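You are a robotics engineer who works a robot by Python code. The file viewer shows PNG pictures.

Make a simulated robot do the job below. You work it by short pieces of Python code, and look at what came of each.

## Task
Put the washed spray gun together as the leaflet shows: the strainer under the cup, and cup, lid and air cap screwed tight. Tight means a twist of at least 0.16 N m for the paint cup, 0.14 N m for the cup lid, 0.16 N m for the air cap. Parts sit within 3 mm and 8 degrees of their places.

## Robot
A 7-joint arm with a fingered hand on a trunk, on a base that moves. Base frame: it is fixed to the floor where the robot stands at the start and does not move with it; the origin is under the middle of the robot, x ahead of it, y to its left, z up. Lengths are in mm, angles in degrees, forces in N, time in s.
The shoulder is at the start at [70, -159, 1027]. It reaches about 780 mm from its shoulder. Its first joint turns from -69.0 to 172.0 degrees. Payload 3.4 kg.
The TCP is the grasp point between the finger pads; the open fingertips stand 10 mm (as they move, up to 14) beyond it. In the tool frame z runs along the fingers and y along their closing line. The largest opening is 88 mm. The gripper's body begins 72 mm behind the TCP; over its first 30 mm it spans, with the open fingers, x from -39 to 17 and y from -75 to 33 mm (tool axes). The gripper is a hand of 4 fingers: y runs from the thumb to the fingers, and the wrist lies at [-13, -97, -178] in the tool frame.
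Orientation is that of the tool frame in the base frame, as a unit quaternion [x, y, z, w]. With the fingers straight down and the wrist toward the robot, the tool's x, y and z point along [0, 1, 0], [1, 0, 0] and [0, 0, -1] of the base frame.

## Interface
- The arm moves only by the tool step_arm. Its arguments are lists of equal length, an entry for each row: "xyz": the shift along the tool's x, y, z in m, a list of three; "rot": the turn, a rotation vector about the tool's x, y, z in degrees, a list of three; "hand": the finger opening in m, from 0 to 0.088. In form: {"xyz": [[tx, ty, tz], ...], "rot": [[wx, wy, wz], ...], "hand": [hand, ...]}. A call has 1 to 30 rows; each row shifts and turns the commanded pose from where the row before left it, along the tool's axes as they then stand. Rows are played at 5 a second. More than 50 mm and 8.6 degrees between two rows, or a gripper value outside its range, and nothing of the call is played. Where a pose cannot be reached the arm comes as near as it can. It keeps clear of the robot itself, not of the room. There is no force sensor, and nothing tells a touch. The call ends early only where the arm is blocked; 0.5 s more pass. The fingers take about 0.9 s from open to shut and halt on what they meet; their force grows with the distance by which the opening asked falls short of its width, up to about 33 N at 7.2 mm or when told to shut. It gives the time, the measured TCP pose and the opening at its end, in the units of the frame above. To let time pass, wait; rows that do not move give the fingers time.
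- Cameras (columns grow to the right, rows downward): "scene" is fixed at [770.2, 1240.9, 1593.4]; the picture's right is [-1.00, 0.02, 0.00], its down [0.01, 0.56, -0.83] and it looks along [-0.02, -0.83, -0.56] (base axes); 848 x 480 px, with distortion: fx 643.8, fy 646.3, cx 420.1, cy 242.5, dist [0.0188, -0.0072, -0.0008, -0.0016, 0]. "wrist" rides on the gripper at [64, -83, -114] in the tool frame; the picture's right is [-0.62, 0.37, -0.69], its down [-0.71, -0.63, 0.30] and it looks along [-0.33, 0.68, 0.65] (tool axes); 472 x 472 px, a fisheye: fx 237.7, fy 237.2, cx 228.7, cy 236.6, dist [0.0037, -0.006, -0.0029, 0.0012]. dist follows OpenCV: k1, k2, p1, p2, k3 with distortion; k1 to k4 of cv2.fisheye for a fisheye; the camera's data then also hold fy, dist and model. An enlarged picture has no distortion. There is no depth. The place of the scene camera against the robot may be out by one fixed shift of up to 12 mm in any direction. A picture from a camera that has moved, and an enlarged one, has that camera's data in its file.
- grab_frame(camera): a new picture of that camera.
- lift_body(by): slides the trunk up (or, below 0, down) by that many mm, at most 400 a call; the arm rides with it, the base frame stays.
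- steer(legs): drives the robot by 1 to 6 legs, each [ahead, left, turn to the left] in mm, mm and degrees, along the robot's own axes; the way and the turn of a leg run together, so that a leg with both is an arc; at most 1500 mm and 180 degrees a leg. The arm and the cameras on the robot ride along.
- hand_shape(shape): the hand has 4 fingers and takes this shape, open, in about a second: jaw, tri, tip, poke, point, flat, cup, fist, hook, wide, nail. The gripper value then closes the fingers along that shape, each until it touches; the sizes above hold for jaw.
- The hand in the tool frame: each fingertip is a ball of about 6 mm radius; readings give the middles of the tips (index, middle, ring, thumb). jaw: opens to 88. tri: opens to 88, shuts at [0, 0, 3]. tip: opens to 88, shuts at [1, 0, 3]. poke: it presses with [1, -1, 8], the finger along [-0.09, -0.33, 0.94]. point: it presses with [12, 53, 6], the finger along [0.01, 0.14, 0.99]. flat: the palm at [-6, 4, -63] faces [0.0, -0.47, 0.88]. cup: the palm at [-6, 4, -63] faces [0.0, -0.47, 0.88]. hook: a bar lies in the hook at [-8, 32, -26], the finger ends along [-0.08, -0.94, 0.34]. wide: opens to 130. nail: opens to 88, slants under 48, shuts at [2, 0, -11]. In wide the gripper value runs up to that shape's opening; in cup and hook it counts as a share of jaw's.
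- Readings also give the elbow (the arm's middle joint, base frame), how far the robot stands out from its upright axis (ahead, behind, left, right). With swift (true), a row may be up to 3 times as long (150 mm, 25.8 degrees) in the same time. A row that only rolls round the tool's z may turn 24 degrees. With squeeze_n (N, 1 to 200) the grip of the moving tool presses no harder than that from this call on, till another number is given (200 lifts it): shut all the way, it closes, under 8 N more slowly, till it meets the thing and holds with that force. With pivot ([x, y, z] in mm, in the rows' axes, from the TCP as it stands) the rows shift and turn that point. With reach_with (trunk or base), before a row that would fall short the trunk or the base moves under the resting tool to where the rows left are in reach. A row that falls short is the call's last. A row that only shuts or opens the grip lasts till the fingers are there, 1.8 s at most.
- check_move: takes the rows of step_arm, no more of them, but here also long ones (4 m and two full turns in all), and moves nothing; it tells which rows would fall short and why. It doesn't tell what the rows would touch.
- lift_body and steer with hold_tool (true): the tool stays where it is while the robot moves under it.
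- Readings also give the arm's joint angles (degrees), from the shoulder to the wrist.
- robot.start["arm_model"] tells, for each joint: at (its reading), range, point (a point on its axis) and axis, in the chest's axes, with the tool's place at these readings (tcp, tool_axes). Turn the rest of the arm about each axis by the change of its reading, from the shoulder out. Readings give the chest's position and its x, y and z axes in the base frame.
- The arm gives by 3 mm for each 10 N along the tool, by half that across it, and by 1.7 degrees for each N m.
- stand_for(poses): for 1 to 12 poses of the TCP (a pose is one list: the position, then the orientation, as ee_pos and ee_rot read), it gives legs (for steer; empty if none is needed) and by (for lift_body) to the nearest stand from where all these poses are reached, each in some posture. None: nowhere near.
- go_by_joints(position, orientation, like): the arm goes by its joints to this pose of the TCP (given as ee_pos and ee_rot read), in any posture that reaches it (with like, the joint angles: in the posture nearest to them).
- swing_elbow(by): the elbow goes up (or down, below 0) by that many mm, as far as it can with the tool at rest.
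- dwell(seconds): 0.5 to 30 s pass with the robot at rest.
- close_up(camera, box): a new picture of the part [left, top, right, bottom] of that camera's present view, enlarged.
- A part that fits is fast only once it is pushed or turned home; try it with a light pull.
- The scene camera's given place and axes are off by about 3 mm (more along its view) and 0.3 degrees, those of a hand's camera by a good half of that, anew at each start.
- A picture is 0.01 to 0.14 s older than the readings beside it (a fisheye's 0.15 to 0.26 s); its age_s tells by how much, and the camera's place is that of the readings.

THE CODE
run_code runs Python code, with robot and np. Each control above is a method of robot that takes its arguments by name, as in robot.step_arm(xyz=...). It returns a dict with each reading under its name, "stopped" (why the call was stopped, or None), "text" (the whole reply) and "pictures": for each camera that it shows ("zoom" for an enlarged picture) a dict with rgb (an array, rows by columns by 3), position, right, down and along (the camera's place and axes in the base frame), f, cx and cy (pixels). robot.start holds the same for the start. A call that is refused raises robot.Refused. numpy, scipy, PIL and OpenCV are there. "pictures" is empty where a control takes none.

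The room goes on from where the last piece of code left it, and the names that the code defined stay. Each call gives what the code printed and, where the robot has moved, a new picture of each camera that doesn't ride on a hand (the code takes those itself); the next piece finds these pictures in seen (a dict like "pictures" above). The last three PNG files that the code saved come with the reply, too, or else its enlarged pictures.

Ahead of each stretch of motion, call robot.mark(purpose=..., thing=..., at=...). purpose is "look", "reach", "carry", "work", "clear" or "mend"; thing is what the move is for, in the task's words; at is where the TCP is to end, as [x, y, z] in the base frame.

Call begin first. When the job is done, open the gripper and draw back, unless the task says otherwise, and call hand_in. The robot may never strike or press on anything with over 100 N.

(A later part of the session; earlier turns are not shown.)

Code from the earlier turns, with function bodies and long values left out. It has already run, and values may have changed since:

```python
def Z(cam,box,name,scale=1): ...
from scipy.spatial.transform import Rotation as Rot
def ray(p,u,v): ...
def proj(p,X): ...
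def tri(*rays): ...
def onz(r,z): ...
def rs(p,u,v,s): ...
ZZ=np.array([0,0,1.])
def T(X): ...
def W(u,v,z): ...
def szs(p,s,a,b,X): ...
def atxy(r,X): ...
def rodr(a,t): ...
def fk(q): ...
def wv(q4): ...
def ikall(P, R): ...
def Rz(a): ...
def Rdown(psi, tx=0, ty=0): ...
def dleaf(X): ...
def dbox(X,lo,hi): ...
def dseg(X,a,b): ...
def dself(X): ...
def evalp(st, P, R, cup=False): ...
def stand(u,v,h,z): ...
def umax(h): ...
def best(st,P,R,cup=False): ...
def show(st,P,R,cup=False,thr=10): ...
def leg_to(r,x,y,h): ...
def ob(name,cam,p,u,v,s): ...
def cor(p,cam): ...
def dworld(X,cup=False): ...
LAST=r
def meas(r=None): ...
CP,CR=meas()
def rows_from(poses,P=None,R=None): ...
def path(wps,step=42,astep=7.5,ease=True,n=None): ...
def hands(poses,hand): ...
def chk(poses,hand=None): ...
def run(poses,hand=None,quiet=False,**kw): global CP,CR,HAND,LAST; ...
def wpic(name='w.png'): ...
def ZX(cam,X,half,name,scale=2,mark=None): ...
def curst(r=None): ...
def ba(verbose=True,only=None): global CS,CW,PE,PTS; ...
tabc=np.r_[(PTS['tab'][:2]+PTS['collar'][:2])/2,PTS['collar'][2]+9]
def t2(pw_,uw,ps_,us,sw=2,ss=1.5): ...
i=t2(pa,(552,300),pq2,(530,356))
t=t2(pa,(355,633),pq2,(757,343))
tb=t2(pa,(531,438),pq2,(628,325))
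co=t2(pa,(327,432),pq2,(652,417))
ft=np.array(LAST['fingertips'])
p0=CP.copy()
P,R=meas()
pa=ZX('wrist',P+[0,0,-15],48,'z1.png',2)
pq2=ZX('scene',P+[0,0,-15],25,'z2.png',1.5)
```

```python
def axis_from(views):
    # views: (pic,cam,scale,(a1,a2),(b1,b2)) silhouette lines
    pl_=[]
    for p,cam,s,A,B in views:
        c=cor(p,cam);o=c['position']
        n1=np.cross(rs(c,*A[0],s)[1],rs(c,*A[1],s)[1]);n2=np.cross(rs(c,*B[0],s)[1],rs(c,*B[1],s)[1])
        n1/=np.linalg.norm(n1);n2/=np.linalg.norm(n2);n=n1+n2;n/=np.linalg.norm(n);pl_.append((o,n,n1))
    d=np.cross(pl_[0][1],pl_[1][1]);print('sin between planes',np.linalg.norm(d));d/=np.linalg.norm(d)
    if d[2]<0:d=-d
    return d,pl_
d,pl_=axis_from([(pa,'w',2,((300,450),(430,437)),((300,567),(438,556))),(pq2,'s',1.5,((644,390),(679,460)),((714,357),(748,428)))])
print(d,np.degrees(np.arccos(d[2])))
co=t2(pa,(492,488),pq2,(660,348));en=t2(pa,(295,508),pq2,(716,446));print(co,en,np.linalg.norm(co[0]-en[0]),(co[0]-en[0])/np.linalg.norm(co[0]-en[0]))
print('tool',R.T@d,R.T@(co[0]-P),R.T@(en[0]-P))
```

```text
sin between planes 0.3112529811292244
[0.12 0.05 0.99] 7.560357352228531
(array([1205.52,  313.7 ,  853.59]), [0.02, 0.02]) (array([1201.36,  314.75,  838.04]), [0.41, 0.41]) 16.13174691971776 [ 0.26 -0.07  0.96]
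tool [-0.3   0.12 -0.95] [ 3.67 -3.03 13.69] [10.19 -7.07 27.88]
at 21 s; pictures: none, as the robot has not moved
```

```python
def align(a,b):
    a=np.array(a,float)/np.linalg.norm(a);b=np.array(b,float)/np.linalg.norm(b);c=np.cross(a,b);s=np.linalg.norm(c)
    return np.eye(3) if s<1e-9 else rodr(c/s,np.arctan2(s,a@b))
dS=R.T@np.array([0.245,-0.055,0.968]);eS=R.T@(en[0]-P)
RI=Rz(48)@align(R@dS,ZZ)@R
IN=PTS['inlet'].copy()
OFF=np.array([1.7,1.8,3.2])
tgt=IN+[0,0,14]-RI@eS;print(tgt,RI)
sl=lambda a,b,t:(Rot.from_matrix(a)*Rot.from_rotvec(t*(Rot.from_matrix(a).inv()*Rot.from_matrix(b)).as_rotvec())).as_matrix()
ps=path([([1165,385,965],sl(CR,RI,.15)),([990,490,1075],sl(CR,RI,.5)),([810,512,1085],sl(CR,RI,.87)),(tgt-OFF,RI)],step=42)
st=curst()
for p,q in ps[::3]+ps[-1:]:
    print(p.round());show(st,p,q)
chk(ps);
```

```text
[ 736.32  506.16 1039.96] [[-0.66  0.6   0.46]
 [ 0.64  0.77 -0.08]
 [-0.4   0.24 -0.89]]
[1201.  325.  882.]
  br 0 sw [-100.   95.] best 0 133 [119.  26. -14.  89. -87. -35. 106.]
  br 1 sw [-55.  95.] best 0 133 [119.  26. -14.  89.  93.  35. -74.]
[1158.  393.  975.]
  br 0 sw [-50. 110.] best 50 122 [ 128.   52.   24.   95. -111.  -74.   94.]
  br 1 sw [-50. 110.] best 50 122 [128.  52.  24.  95.  69.  74. -86.]
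[1075.  455. 1040.]
  br 0 sw [-20.  95.] best 45 107 [ 134.   38.   27.  101. -102.  -78.   96.]
  br 1 sw [-20.  95.] best 45 107 [134.  38.  27. 101.  78.  78. -84.]
  br 2 sw [55. 65.] best 60 29 [ -55.  133. -137.  101. -111.  -89.   92.]
  br 3 sw [55. 65.] best 60 29 [ -55.  133. -137.  101.   69.   89.  -88.]
[ 968.  496. 1082.]
  br 0 sw [-15.  80.] best 40 98 [137.  24.  36. 106. -96. -81.  99.]
  br 1 sw [-15.  80.] best 40 98 [137.  24.  36. 106.  84.  81. -81.]
  br 2 sw [65. 65.] best 65 14 [ -60.  142. -120.  106. -112. -100.   95.]
  br 3 sw [65. 65.] best 65 14 [ -60.  142. -120.  106.   68.  100.  -85.]
[ 848.  512. 1094.]
  br 0 sw [-5. 70.] best 40 76 [135.  13.  50. 110. -95. -88. 104.]
  br 1 sw [-5. 70.] best 40 76 [135.  13.  50. 110.  85.  88. -76.]
[ 746.  506. 1046.]
  br 0 sw [40. 65.] best 55 34 [ 117.    3.   65.  109. -106. -103.  112.]
  br 1 sw [40. 65.] best 55 34 [117.   3.  65. 109.  74. 103. -68.]
[ 735.  504. 1037.]
  br 0 sw [45. 65.] best 55 34 [ 116.    1.   64.  109. -106. -104.  114.]
  br 1 sw [45. 65.] best 55 34 [116.   1.  64. 109.  74. 104. -66.]
17 every row is in reach
fingertips at the last pose, as now bent (base frame): [[739.0, 509.0, 1036.0], [717.0, 503.0, 1084.0], [722.0, 493.0, 1095.0], [734.0, 500.0, 1036.0]]
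at 21 s; pictures: scene
```

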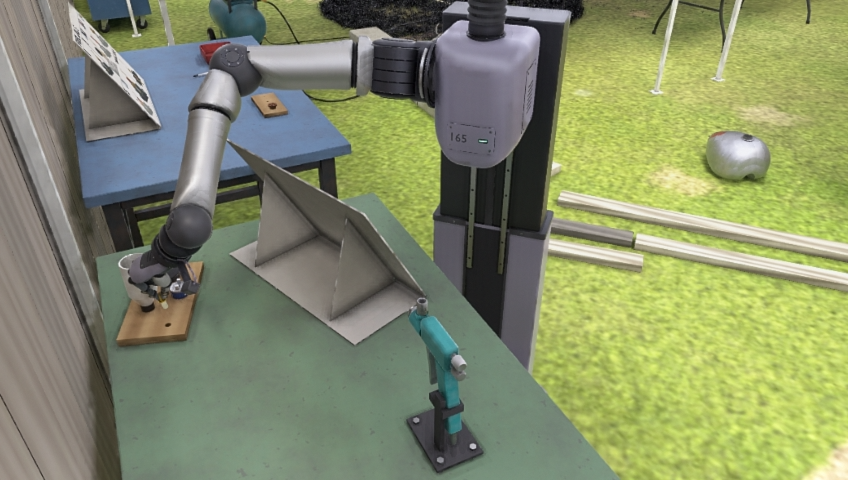

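```python
RI=Rz(58)@align(R@dS,ZZ)@R
tgt=IN+[0,0,14]-RI@eS
ps=path([([1165,385,965],sl(CR,RI,.15)),([990,490,1075],sl(CR,RI,.5)),([810,512,1085],sl(CR,RI,.87)),(tgt-OFF,RI)],step=40)
show(st,*ps[-1]);c=chk(ps)
if c['text'].startswith('every'):
    run(ps);print(LAST['fingertips'])
    pa=ZX('wrist',IN+[0,0,18],50,'z1.png',2)
    pq2=ZX('scene',IN+[0,0,18],40,'z2.png',1.5)
```

```text
br 0 sw [10. 70.] best 55 45 [ 117.    5.   64.  115. -113.  -99.  110.]
  br 1 sw [10. 70.] best 55 45 [117.   5.  64. 115.  67.  99. -70.]
18 every row is in reach
fingertips at the last pose, as now bent (base frame): [[739.0, 509.0, 1036.0], [717.0, 500.0, 1084.0], [724.0, 491.0, 1095.0], [735.0, 500.0, 1036.0]]
t 25.2 pos [ 736.   505.8 1038.9] err [1.55 1.76 2.14] rot err [ 0.14 -0.16 -0.38] w 0.0 q [119.0, 4.1, 62.9, 115.5, 68.7, 97.8, -70.1] elbow [858.2, 331.7, 1328.9] chest z 1203.8  {"joints allow a turn about the tool's z of": [290.0, -80.0]}
[[1.1, 3.7, 4.5], [-7.2, -1.8, -48.1], [-20.9, -3.4, -55.4], [1.1, -6.1, 1.9]]
at 25 s; pictures: scene, z1.png, z2.png
```

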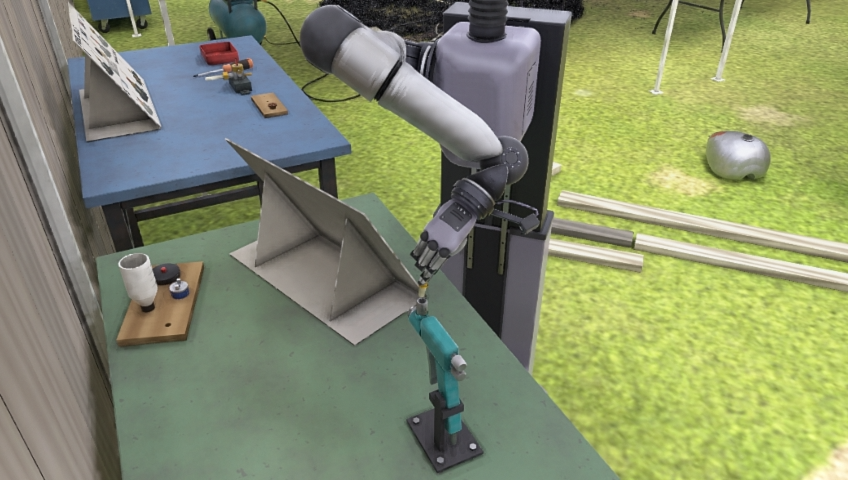

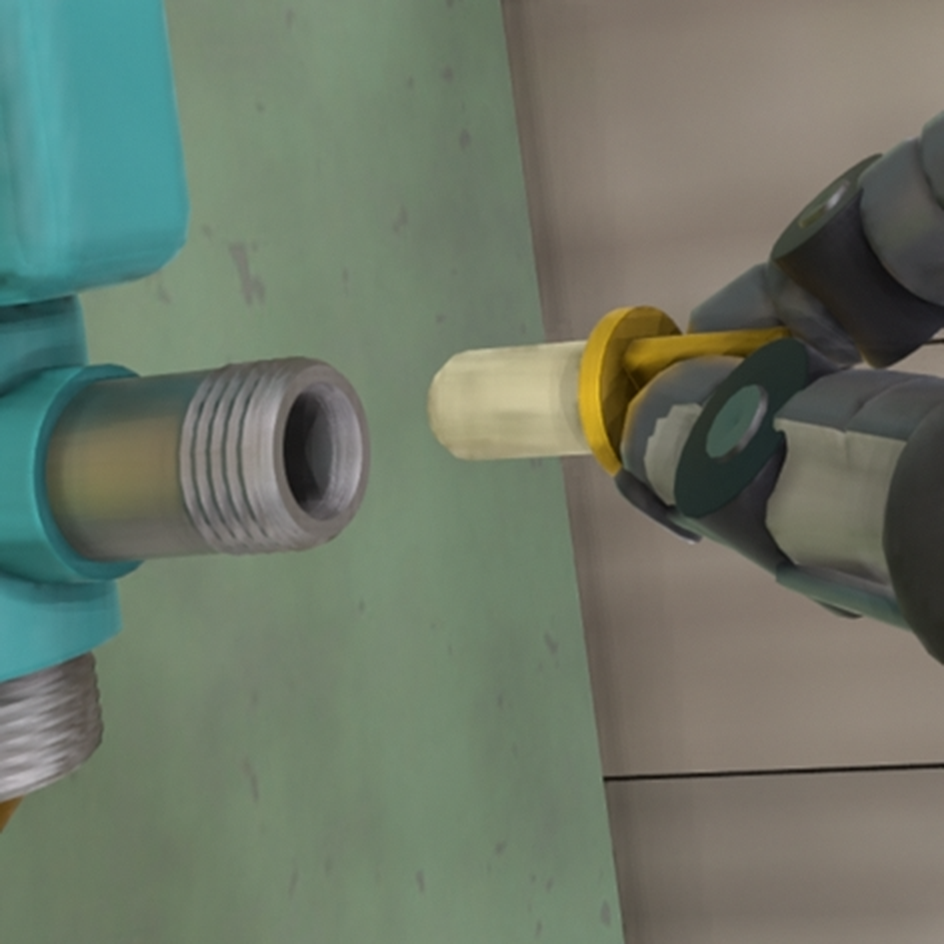

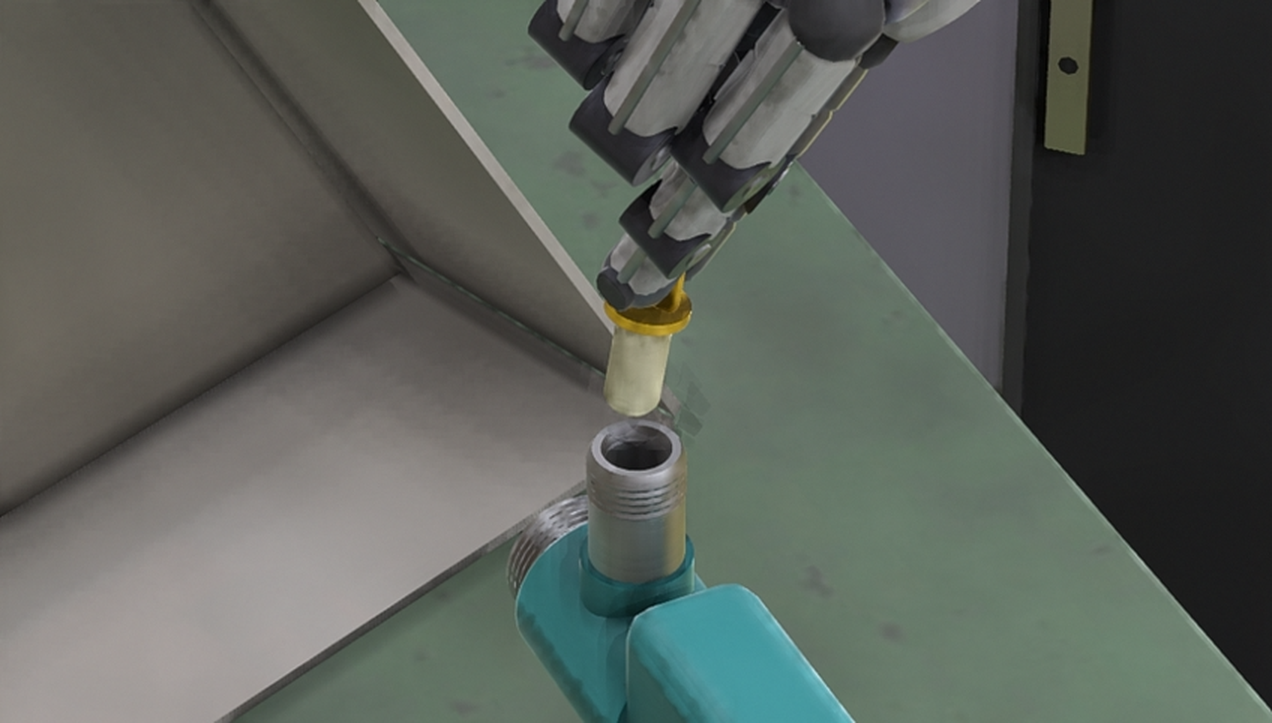

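```python
pq3=ZX('scene',IN+[0,0,12],22,'z2.png',1.5)
print(pq3['f'],pq2['f'],pa['f'])
ob('inlet','w',pa,325,451,2);ob('inlet','s',pq2,636,447,1.5)
ba(only=['inlet','tab','cup'])
d,pl_=axis_from([(pa,'w',2,((456,352),(583,341)),((458,459),(588,454))),(pq2,'s',1.5,((614,331),(605,392)),((671,336),(661,399)))])
print(d,np.degrees(np.arccos(d[2])))
di,_=axis_from([(pa,'w',2,((100,382),(200,371)),((100,561),(205,554))),(pq2,'s',1.5,((588,510),(590,560)),((685,510),(685,560)))]);print('inlet axis',di)
co=t2(pa,(641,391),pq2,(648,308));en=t2(pa,(452,405),pq2,(633,398));inl=t2(pa,(325,451),pq2,(636,447));print(co,en,inl,(co[0]-en[0])/np.linalg.norm(co[0]-en[0]))
print('mesh d',szs(pa,2,(520,346),(523,456),en[0]),'inlet id',szs(pa,2,(318,382),(328,521),inl[0]),'od',szs(pa,2,(200,371),(205,554),inl[0]-[0,0,10]))
```

```text
7044.8 3880.3 1002.1
cost 17.427110625593816 CS [ 9.48 -3.04 -6.04  0.23  0.14  0.28] CW [-0.41  3.51 -3.77 -0.12  0.1  -0.01]
pe [[ 0.09 -0.01  0.02 -0.   -0.03 -0.  ]
 [-0.12  0.08 -0.16  0.01  0.03  0.  ]
 [-0.   -0.08 -0.04 -0.    0.   -0.  ]]
cup [1260.12  263.45  906.82] [1255.41 -285.03  906.82] [0.1, 0.2] 
inlet [737.99 505.16 995.71] [881.3  152.1  995.71] [0.1, 0.6, 0.2, 0.0, 0.4] 
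tab [1207.72  314.07  820.19] [1228.84 -217.19  820.19] [1.2, 0.4, 1.0] 
sin between planes 0.9222621112305035
[-0.13 -0.07  0.99] 8.524406247670884
sin between planes 0.9571347764712743
inlet axis [ 0.01 -0.    1.  ]
(array([ 736.12,  507.2 , 1026.13]), [0.06, 0.06]) (array([ 738.32,  507.99, 1007.93]), [0.39, 0.39]) (array([737.95, 505.21, 995.83]), [0.04, 0.04]) [-0.12 -0.04  0.99]
mesh d 9.090328466040598 inlet id 11.564181975222374 od 15.363913837539918
at 25 s; pictures: z2.png
```

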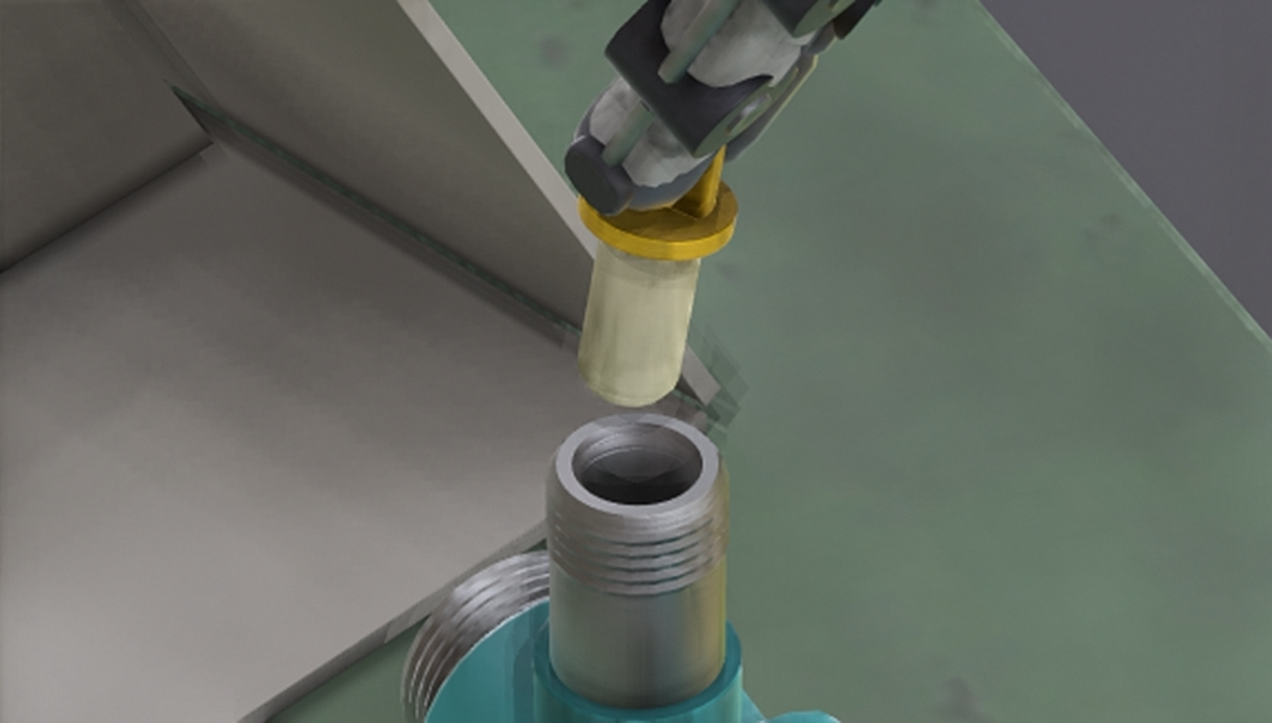

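```python
def correct(pivot,dcur,dgoal,target):
    P,R=meas();A=align(dcur,dgoal)
    newP=target+A@(P-pivot)
    return CP+(newP-P),A@CR
IN=inl[0]
g=correct(en[0],[-0.125,-0.06,0.99],ZZ,IN+[0,0,4.5])
run(path([g],step=4,astep=3,ease=False));print(LAST['fingertips'])
pa=ZX('wrist',IN+[0,0,12],40,'z1.png',2)
pq2=ZX('scene',IN+[0,0,10],22,'z2.png',1.5)
```

```text
t 27.0 pos [ 739.9  505.  1030.4] err [1.91 1.86 1.11] rot err [0.11 0.01 0.18] w 0.0 q [117.8, 10.0, 64.2, 116.4, 69.9, 92.1, -72.9] elbow [883.8, 326.1, 1326.0] chest z 1203.8  {"joints allow a turn about the tool's z of": [300.0, -70.0]}
[[1.1, 3.7, 4.5], [-7.2, -1.8, -48.1], [-20.9, -3.4, -55.4], [1.1, -6.1, 1.9]]
at 27 s; pictures: scene, z1.png, z2.png
```

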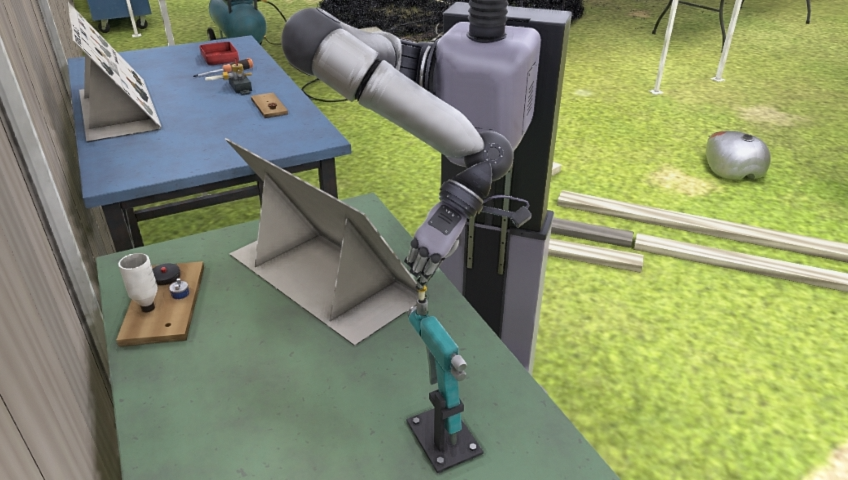

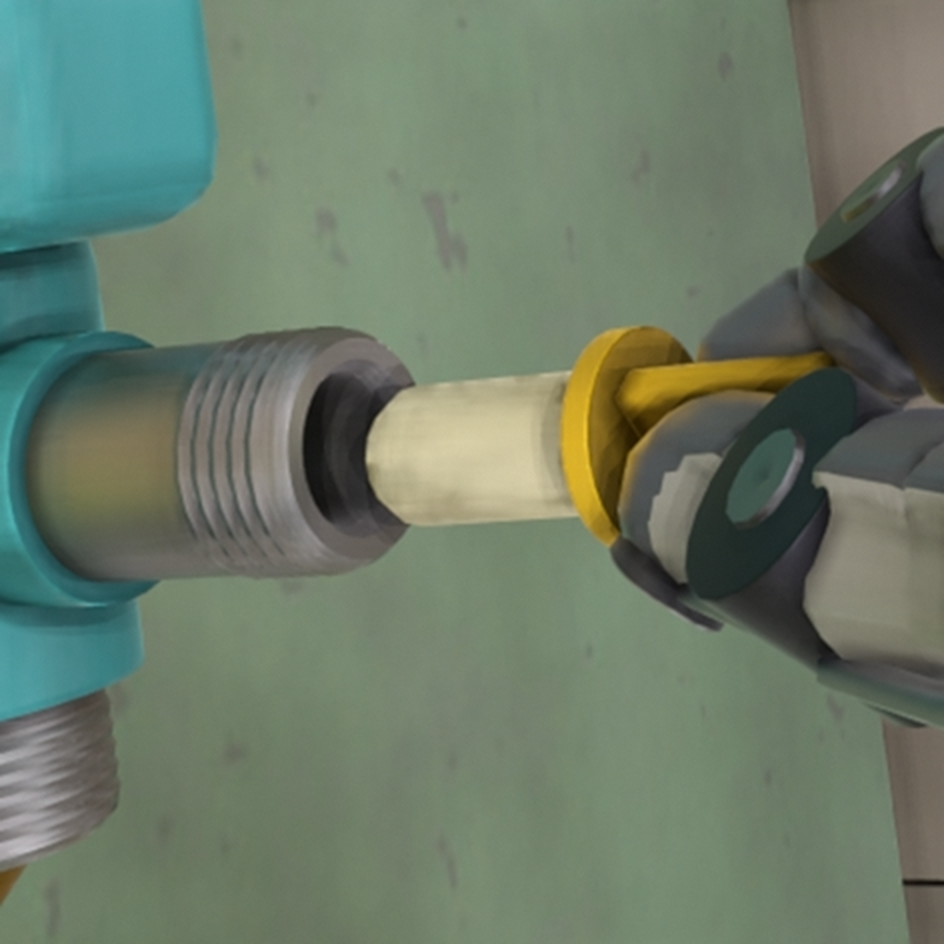

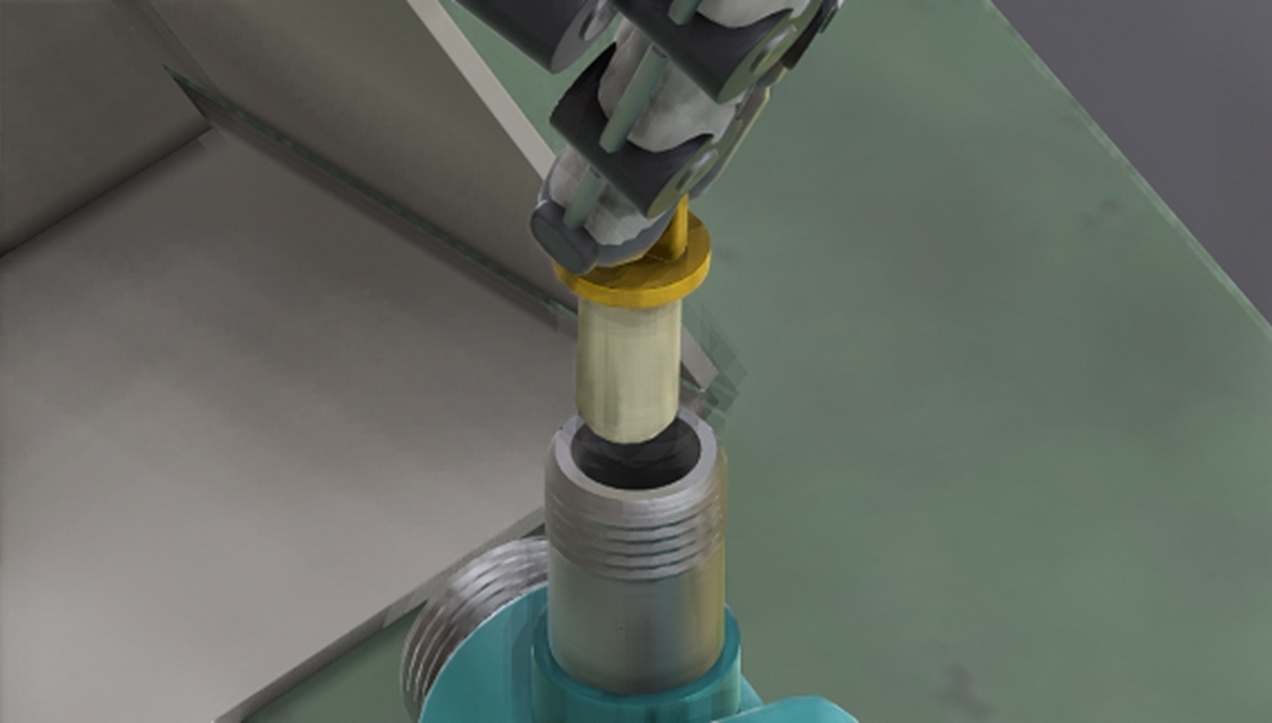

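```python
co=t2(pa,(639,436),pq2,(632,253));en=t2(pa,(408,456),pq2,(627,412));inl=t2(pa,(358,451),pq2,(636,451));print(co,en,inl,(co[0]-en[0])/np.linalg.norm(co[0]-en[0]))
dxy=inl[0]-(en[0]*.7+co[0]*.3);dxy[2]=0;print(dxy)
drop=co[0][2]-2-inl[0][2];print(drop)
p0=CP+dxy
run([(p0+[0,0,-z],CR) for z in (0.5,3,6,10,14,drop-2.5)]);print(LAST['fingertips'])
pa=ZX('wrist',IN+[0,0,5],40,'z1.png',2)
pq2=ZX('scene',IN+[0,0,5],22,'z2.png',1.5)
```

```text
(array([ 738.26,  505.12, 1018.09]), [0.02, 0.02]) (array([738.71, 505.04, 999.91]), [0.01, 0.01]) (array([738.06, 505.57, 996.02]), [0.19, 0.19]) [-0.02  0.    1.  ]
[-0.52  0.51  0.  ]
20.067751816371583
t 28.8 pos [ 739.8  505.5 1013.6] err [2.33 1.86 1.88] rot err [ 0.1  -0.09  0.07] w 0.0 q [115.9, 8.8, 62.3, 115.9, 68.0, 91.2, -71.1] elbow [879.2, 334.1, 1314.4] chest z 1203.8  {"joints allow a turn about the tool's z of": [300.0, -80.0]}
[[1.1, 3.7, 4.5], [-7.2, -1.8, -48.1], [-20.9, -3.4, -55.4], [1.1, -6.1, 1.9]]
at 29 s; pictures: scene, z1.png, z2.png
```

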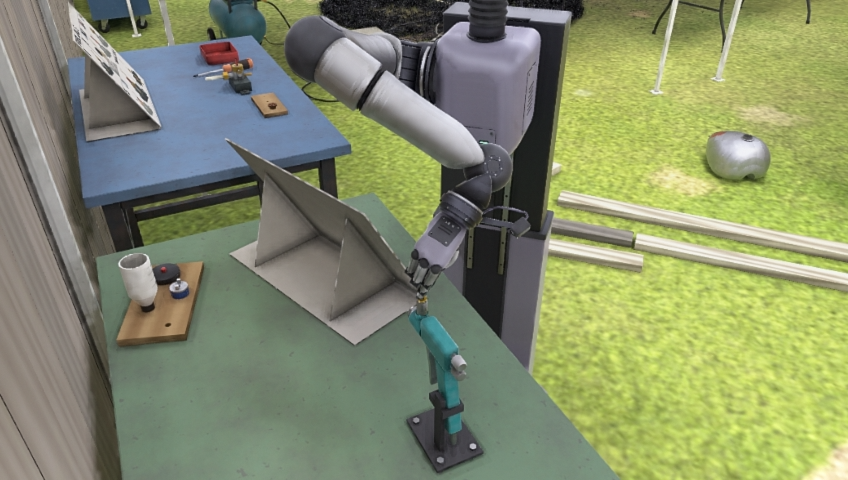

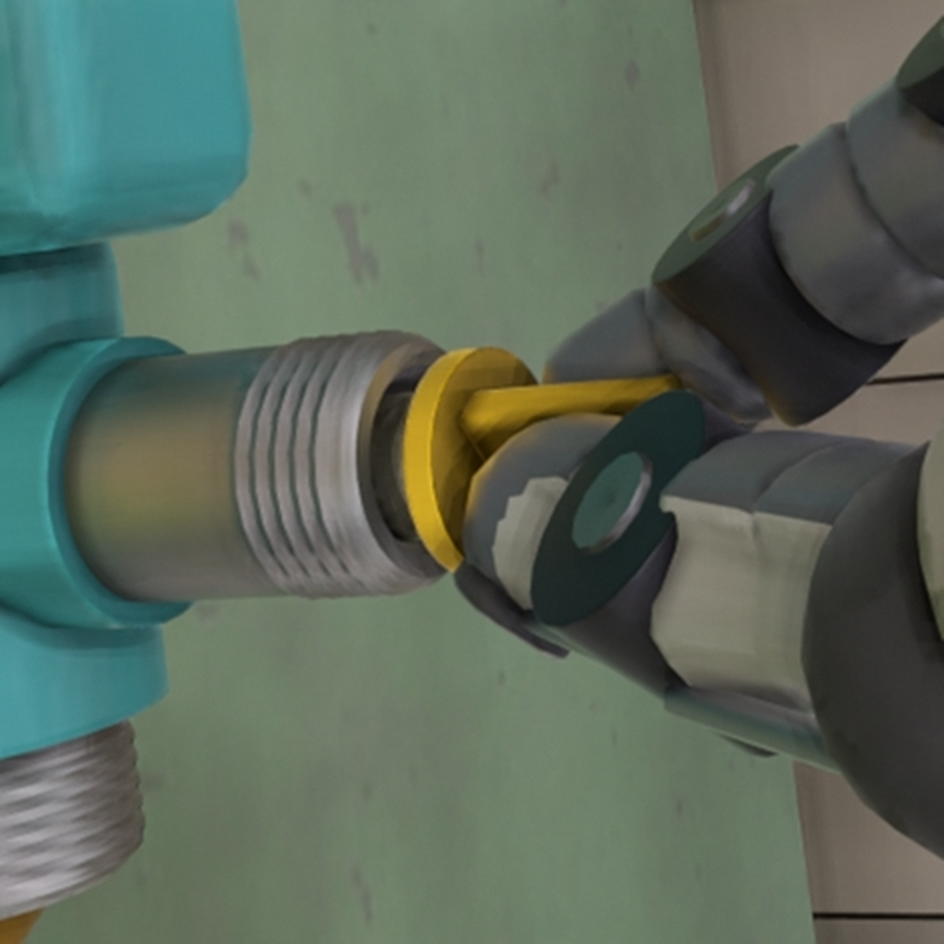

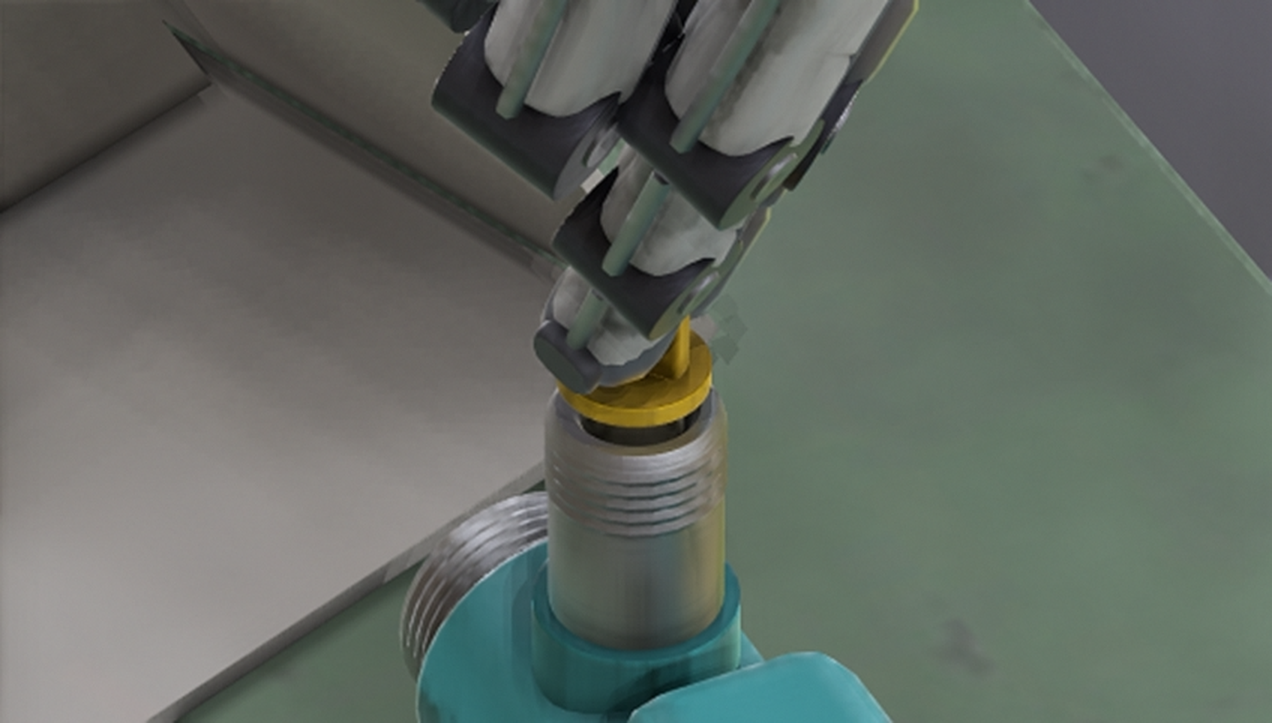

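```python
robot.mark(purpose='work',thing='strainer',at=[739.8,505.5,1010.5])
p0=CP.copy()
run([(p0+[0,0,-2],CR),(p0+[0,0,-3.8],CR)]);print(LAST['fingertips'])
pa=ZX('wrist',IN+[0,0,5],40,'z1.png',2)
pq2=ZX('scene',IN+[0,0,5],22,'z2.png',1.5)
```

```text
t 29.6 pos [ 739.4  504.7 1011.1] err [1.93 1.06 3.18] rot err [ 0.1  -0.09  0.07] w 0.0 q [115.6, 8.6, 62.0, 115.8, 67.7, 91.1, -70.8] elbow [881.3, 333.9, 1312.5] chest z 1203.8  {"joints allow a turn about the tool's z of": [300.0, -80.0]}
[[1.1, 3.7, 4.5], [-7.2, -1.8, -48.1], [-20.9, -3.4, -55.4], [1.1, -6.1, 1.9]]
at 30 s; pictures: scene, z1.png, z2.png
```

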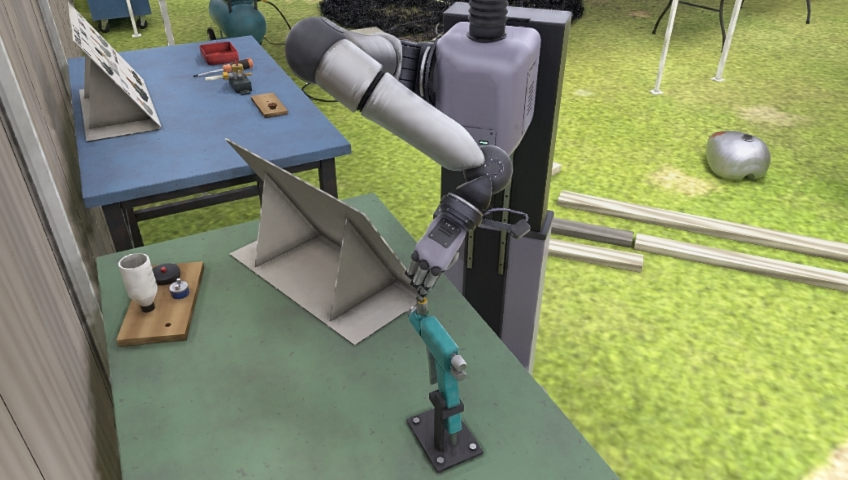

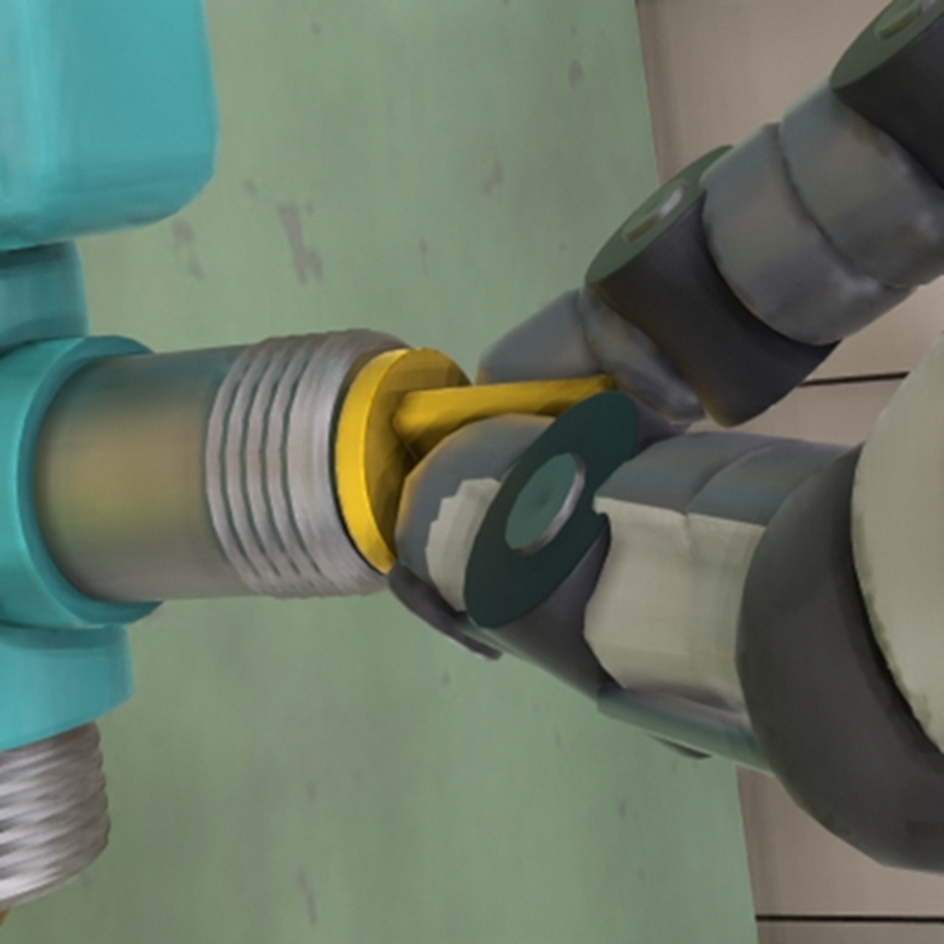

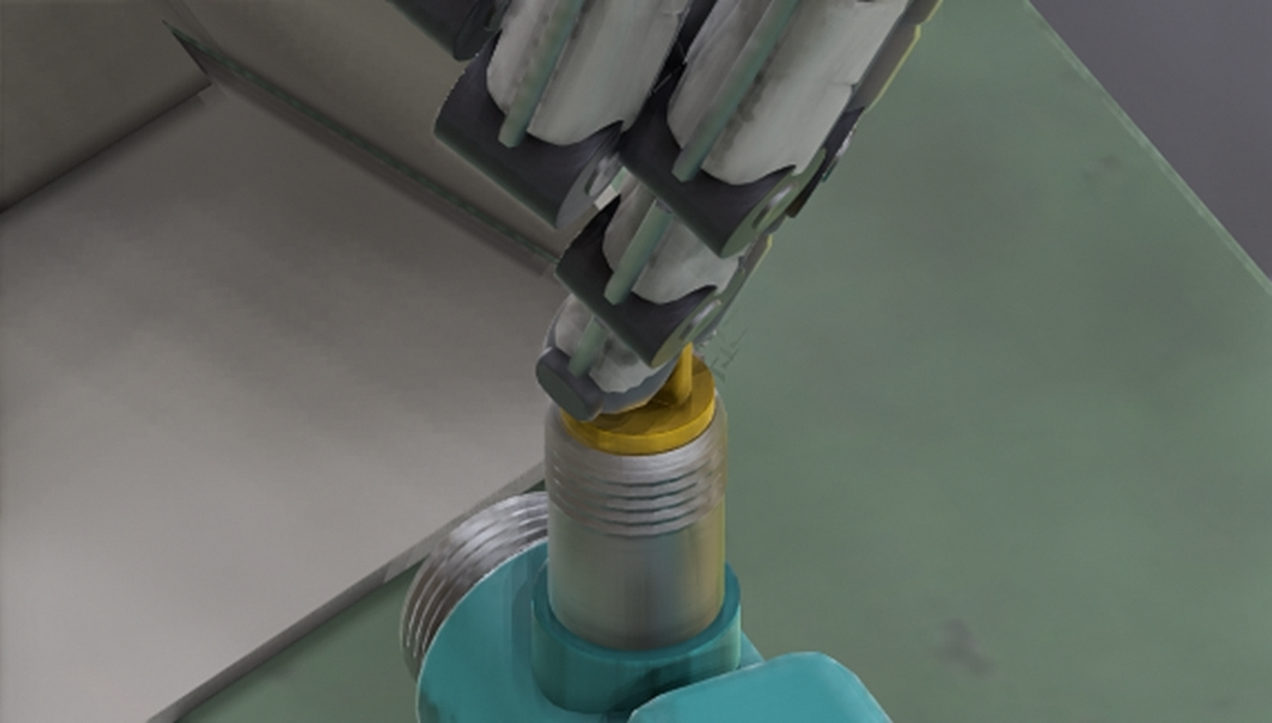

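```python
robot.mark(purpose='clear',thing='strainer',at=[740.,505.,1060.])
run([(CP+[0,0,0.6],CR),(CP+[0,0,1.2],CR),(CP+[0,0,1.5],CR)],[0.008,0.02,0.026])
CUP=PTS['cup'].copy();RC=Rdown(45);OFF=np.array([1.7,1.8,2.6])
pre=CUP+[0,0,42]
ps=path([(CP+[2,0,35],CR),([800,505,1090],sl(CR,RC,.12)),([1000,450,1110],sl(CR,RC,.55)),([1200,310,1030],sl(CR,RC,.95)),(pre-OFF,RC)],step=42)
ps=[(CP+[0,0,6],CR)]+ps
st=curst()
for p,q in ps[::3]+ps[-1:]:
    print(p.round());show(st,p,q)
show(st,CUP-[0,0,15],RC)
c=chk(ps)
pq2=ZX('scene',IN+[0,0,5],22,'z2.png',1.5)
```

```text
t 31.9 pos [ 739.6  504.3 1012.4] err [2.13 0.66 2.98] rot err [ 0.1  -0.09  0.07] w 23.7 q [115.7, 8.6, 62.1, 115.8, 67.8, 91.1, -70.8] elbow [880.7, 332.8, 1313.7] chest z 1203.8  {"joints allow a turn about the tool's z of": [300.0, -80.0]}
[ 737.  504. 1015.]
  br 0 sw [10. 80.] best 60 61 [ 113.   10.   65.  116. -114.  -94.  108.]
  br 1 sw [10. 80.] best 60 61 [113.  10.  65. 116.  66.  94. -72.]
[ 794.  505. 1088.]
  br 0 sw [-5. 85.] best 35 73 [143.  12.  49. 120. -96. -71. 101.]
  br 1 sw [-5. 85.] best 35 73 [143.  12.  49. 120.  84.  71. -79.]
[ 914.  486. 1113.]
  br 0 sw [  5. 105.] best 50 63 [ 148.   38.   40.  123. -103.  -69.   87.]
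  br 1 sw [  5. 105.] best 50 63 [148.  38.  40. 123.  77.  69. -93.]
  br 2 sw [50. 75.] best 70 43 [ -52.  130. -117.  123. -112.  -85.   82.]
  br 3 sw [50. 75.] best 70 43 [ -52.  130. -117.  123.   68.   85.  -98.]
[1028.  434. 1106.]
  br 0 sw [-25. 110.] best 80 64 [ 145.   72.   44.  123. -113.  -76.   65.]
  br 1 sw [-25. 110.] best 80 64 [ 145.   72.   44.  123.   67.   76. -115.]
  br 2 sw [80. 85.] best 85 57 [ -47.  105. -122.  123. -115.  -80.   63.]
  br 3 sw [80. 85.] best 85 57 [ -47.  105. -122.  123.   65.   80. -117.]
[1130.  366. 1079.]
  br 0 sw [-125.  100.] best 100 64 [ -45.   84. -123.  116. -117.  -76.   42.]
  br 1 sw [-125.  100.] best 100 64 [ -45.   84. -123.  116.   63.   76. -138.]
  br 2 sw [ 90. 105.] best 95 84 [  92.   95.   98.  116. -114.  -72.   44.]
  br 3 sw [ 90. 105.] best 95 84 [  92.   95.   98.  116.   66.   72. -136.]
[1213.  299. 1015.]
  br 0 sw [-120.  140.] best -30 108 [ 134.   13.  -55.  103.   98.  -39. -101.]
  br 1 sw [-120.  130.] best -30 108 [134.  13. -55. 103. -82.  39.  79.]
  br 2 sw [ 15. 125.] best 85 118 [  78.  104.   97.  103. -106.  -51.   29.]
  br 3 sw [ 15. 125.] best 75 71 [  49.  107.  119.  103.   79.   44. -148.]
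[1258.  262.  946.]
  br 0 sw [-115.  115.] best -55 120 [ 107.   19.  -63.   90.  115.  -57. -100.]
  br 1 sw [-115.  100.] best -55 120 [107.  19. -63.  90. -65.  57.  80.]
  br 2 sw [-10. 115.] best 65 93 [ 42. 104. 112.  90. -92. -29.  19.]
  br 3 sw [-10. 100.] best 65 34 [  42.  104.  112.   90.   88.   29. -161.]
[1258.  262.  946.]
  br 0 sw [-115.  115.] best -55 120 [ 107.   19.  -63.   90.  115.  -57. -100.]
  br 1 sw [-115.  100.] best -55 120 [107.  19. -63.  90. -65.  57.  80.]
  br 2 sw [-10. 115.] best 65 93 [ 42. 104. 112.  90. -92. -29.  19.]
  br 3 sw [-10. 100.] best 65 34 [  42.  104.  112.   90.   88.   29. -161.]
  br 0 sw [-105.   85.] best -35 107 [ 113.   30.  -47.   86.  111.  -42. -111.]
  br 1 sw [-105.   85.] best -35 107 [113.  30. -47.  86. -69.  42.  69.]
  br 2 sw [-20.  95.] best 60 61 [ 34.  98. 113.  86. -95. -22.  23.]
  br 3 sw [-20.  95.] best 55 45 [  15.  100.  128.   86.   88.   18. -157.]
19 every row is in reach
fingertips at the last pose, as now bent (base frame): [[1273.0, 276.0, 946.0], [1263.0, 256.0, 990.0], [1271.0, 244.0, 997.0], [1247.0, 249.0, 948.0]]
at 32 s; pictures: scene, z2.png
```

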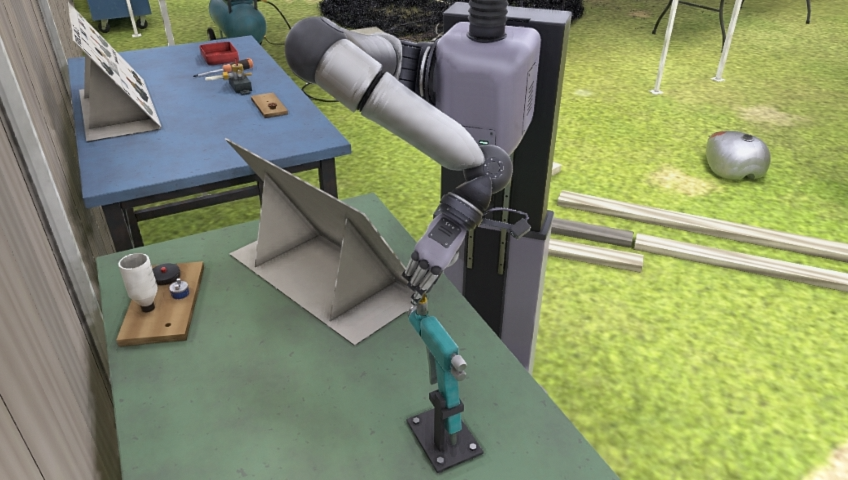

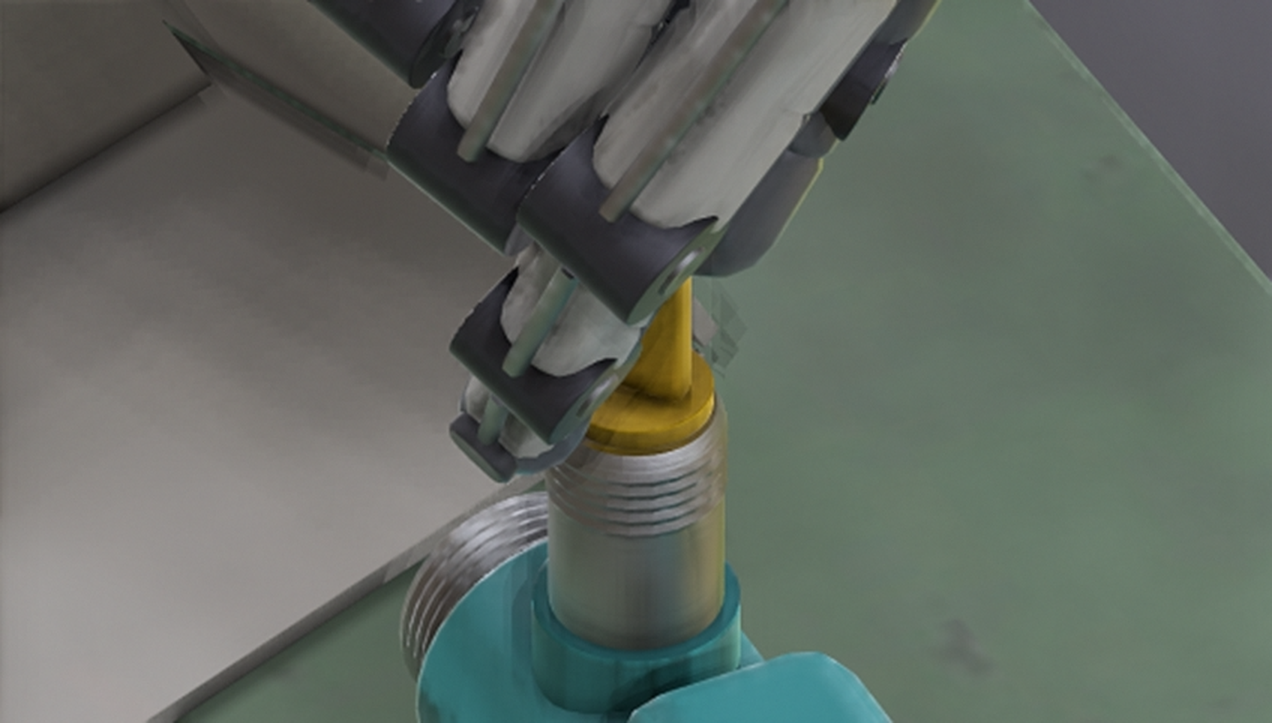

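```python
RC=Rdown(28)
ps=path([(CP+[2,0,35],CR),([800,505,1090],sl(CR,RC,.12)),([1010,455,1105],sl(CR,RC,.6)),([1205,315,1025],sl(CR,RC,.95)),(pre-OFF,RC)],step=42)
ps=[(CP+[0,0,6],CR)]+ps
c=chk(ps)
if c['text'].startswith('every'):
    robot.mark(purpose='reach',thing='paint cup',at=[float(x) for x in CUP-[0,0,15]])
    run(ps,np.clip(np.linspace(0.01,0.1,len(ps)),0.026,0.08))
    LAST=robot.hand_shape(shape='tri');HAND=0.088;print(LAST['fingertips'],LAST['gripper_width'],LAST['ee_pos'])
    pa=ZX('wrist',CUP-[0,0,30],75,'z1.png',2)
    pq2=ZX('scene',CUP-[0,0,20],50,'z2.png',1.5)
    pq3=ZX('scene',IN+[0,0,5],22,'z3.png',1)
```

```text
19 every row is in reach
fingertips at the last pose, as now bent (base frame): [[1276.0, 272.0, 946.0], [1261.0, 256.0, 990.0], [1265.0, 242.0, 997.0], [1243.0, 254.0, 948.0]]
t 37.0 pos [1261.1  263.2  950.2] err [2.68 1.55 3.98] rot err [-0.   -0.   -0.01] w 79.7 q [132.8, 108.1, 45.6, 94.9, 54.8, 57.8, -140.1] elbow [1012.1, -33.4, 1144.8] chest z 1205.0  {"joints allow a turn about the tool's z of": [130.0, -20.0]}
[[6.7, 46.3, 2.6], [-7.9, 46.5, 3.1], [-20.8, -6.0, -47.8], [0.1, -50.3, 1.3]] 79.9 [1261.2, 263.4, 950.3]
at 43 s; pictures: scene, z1.png, z2.png, z3.png
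```

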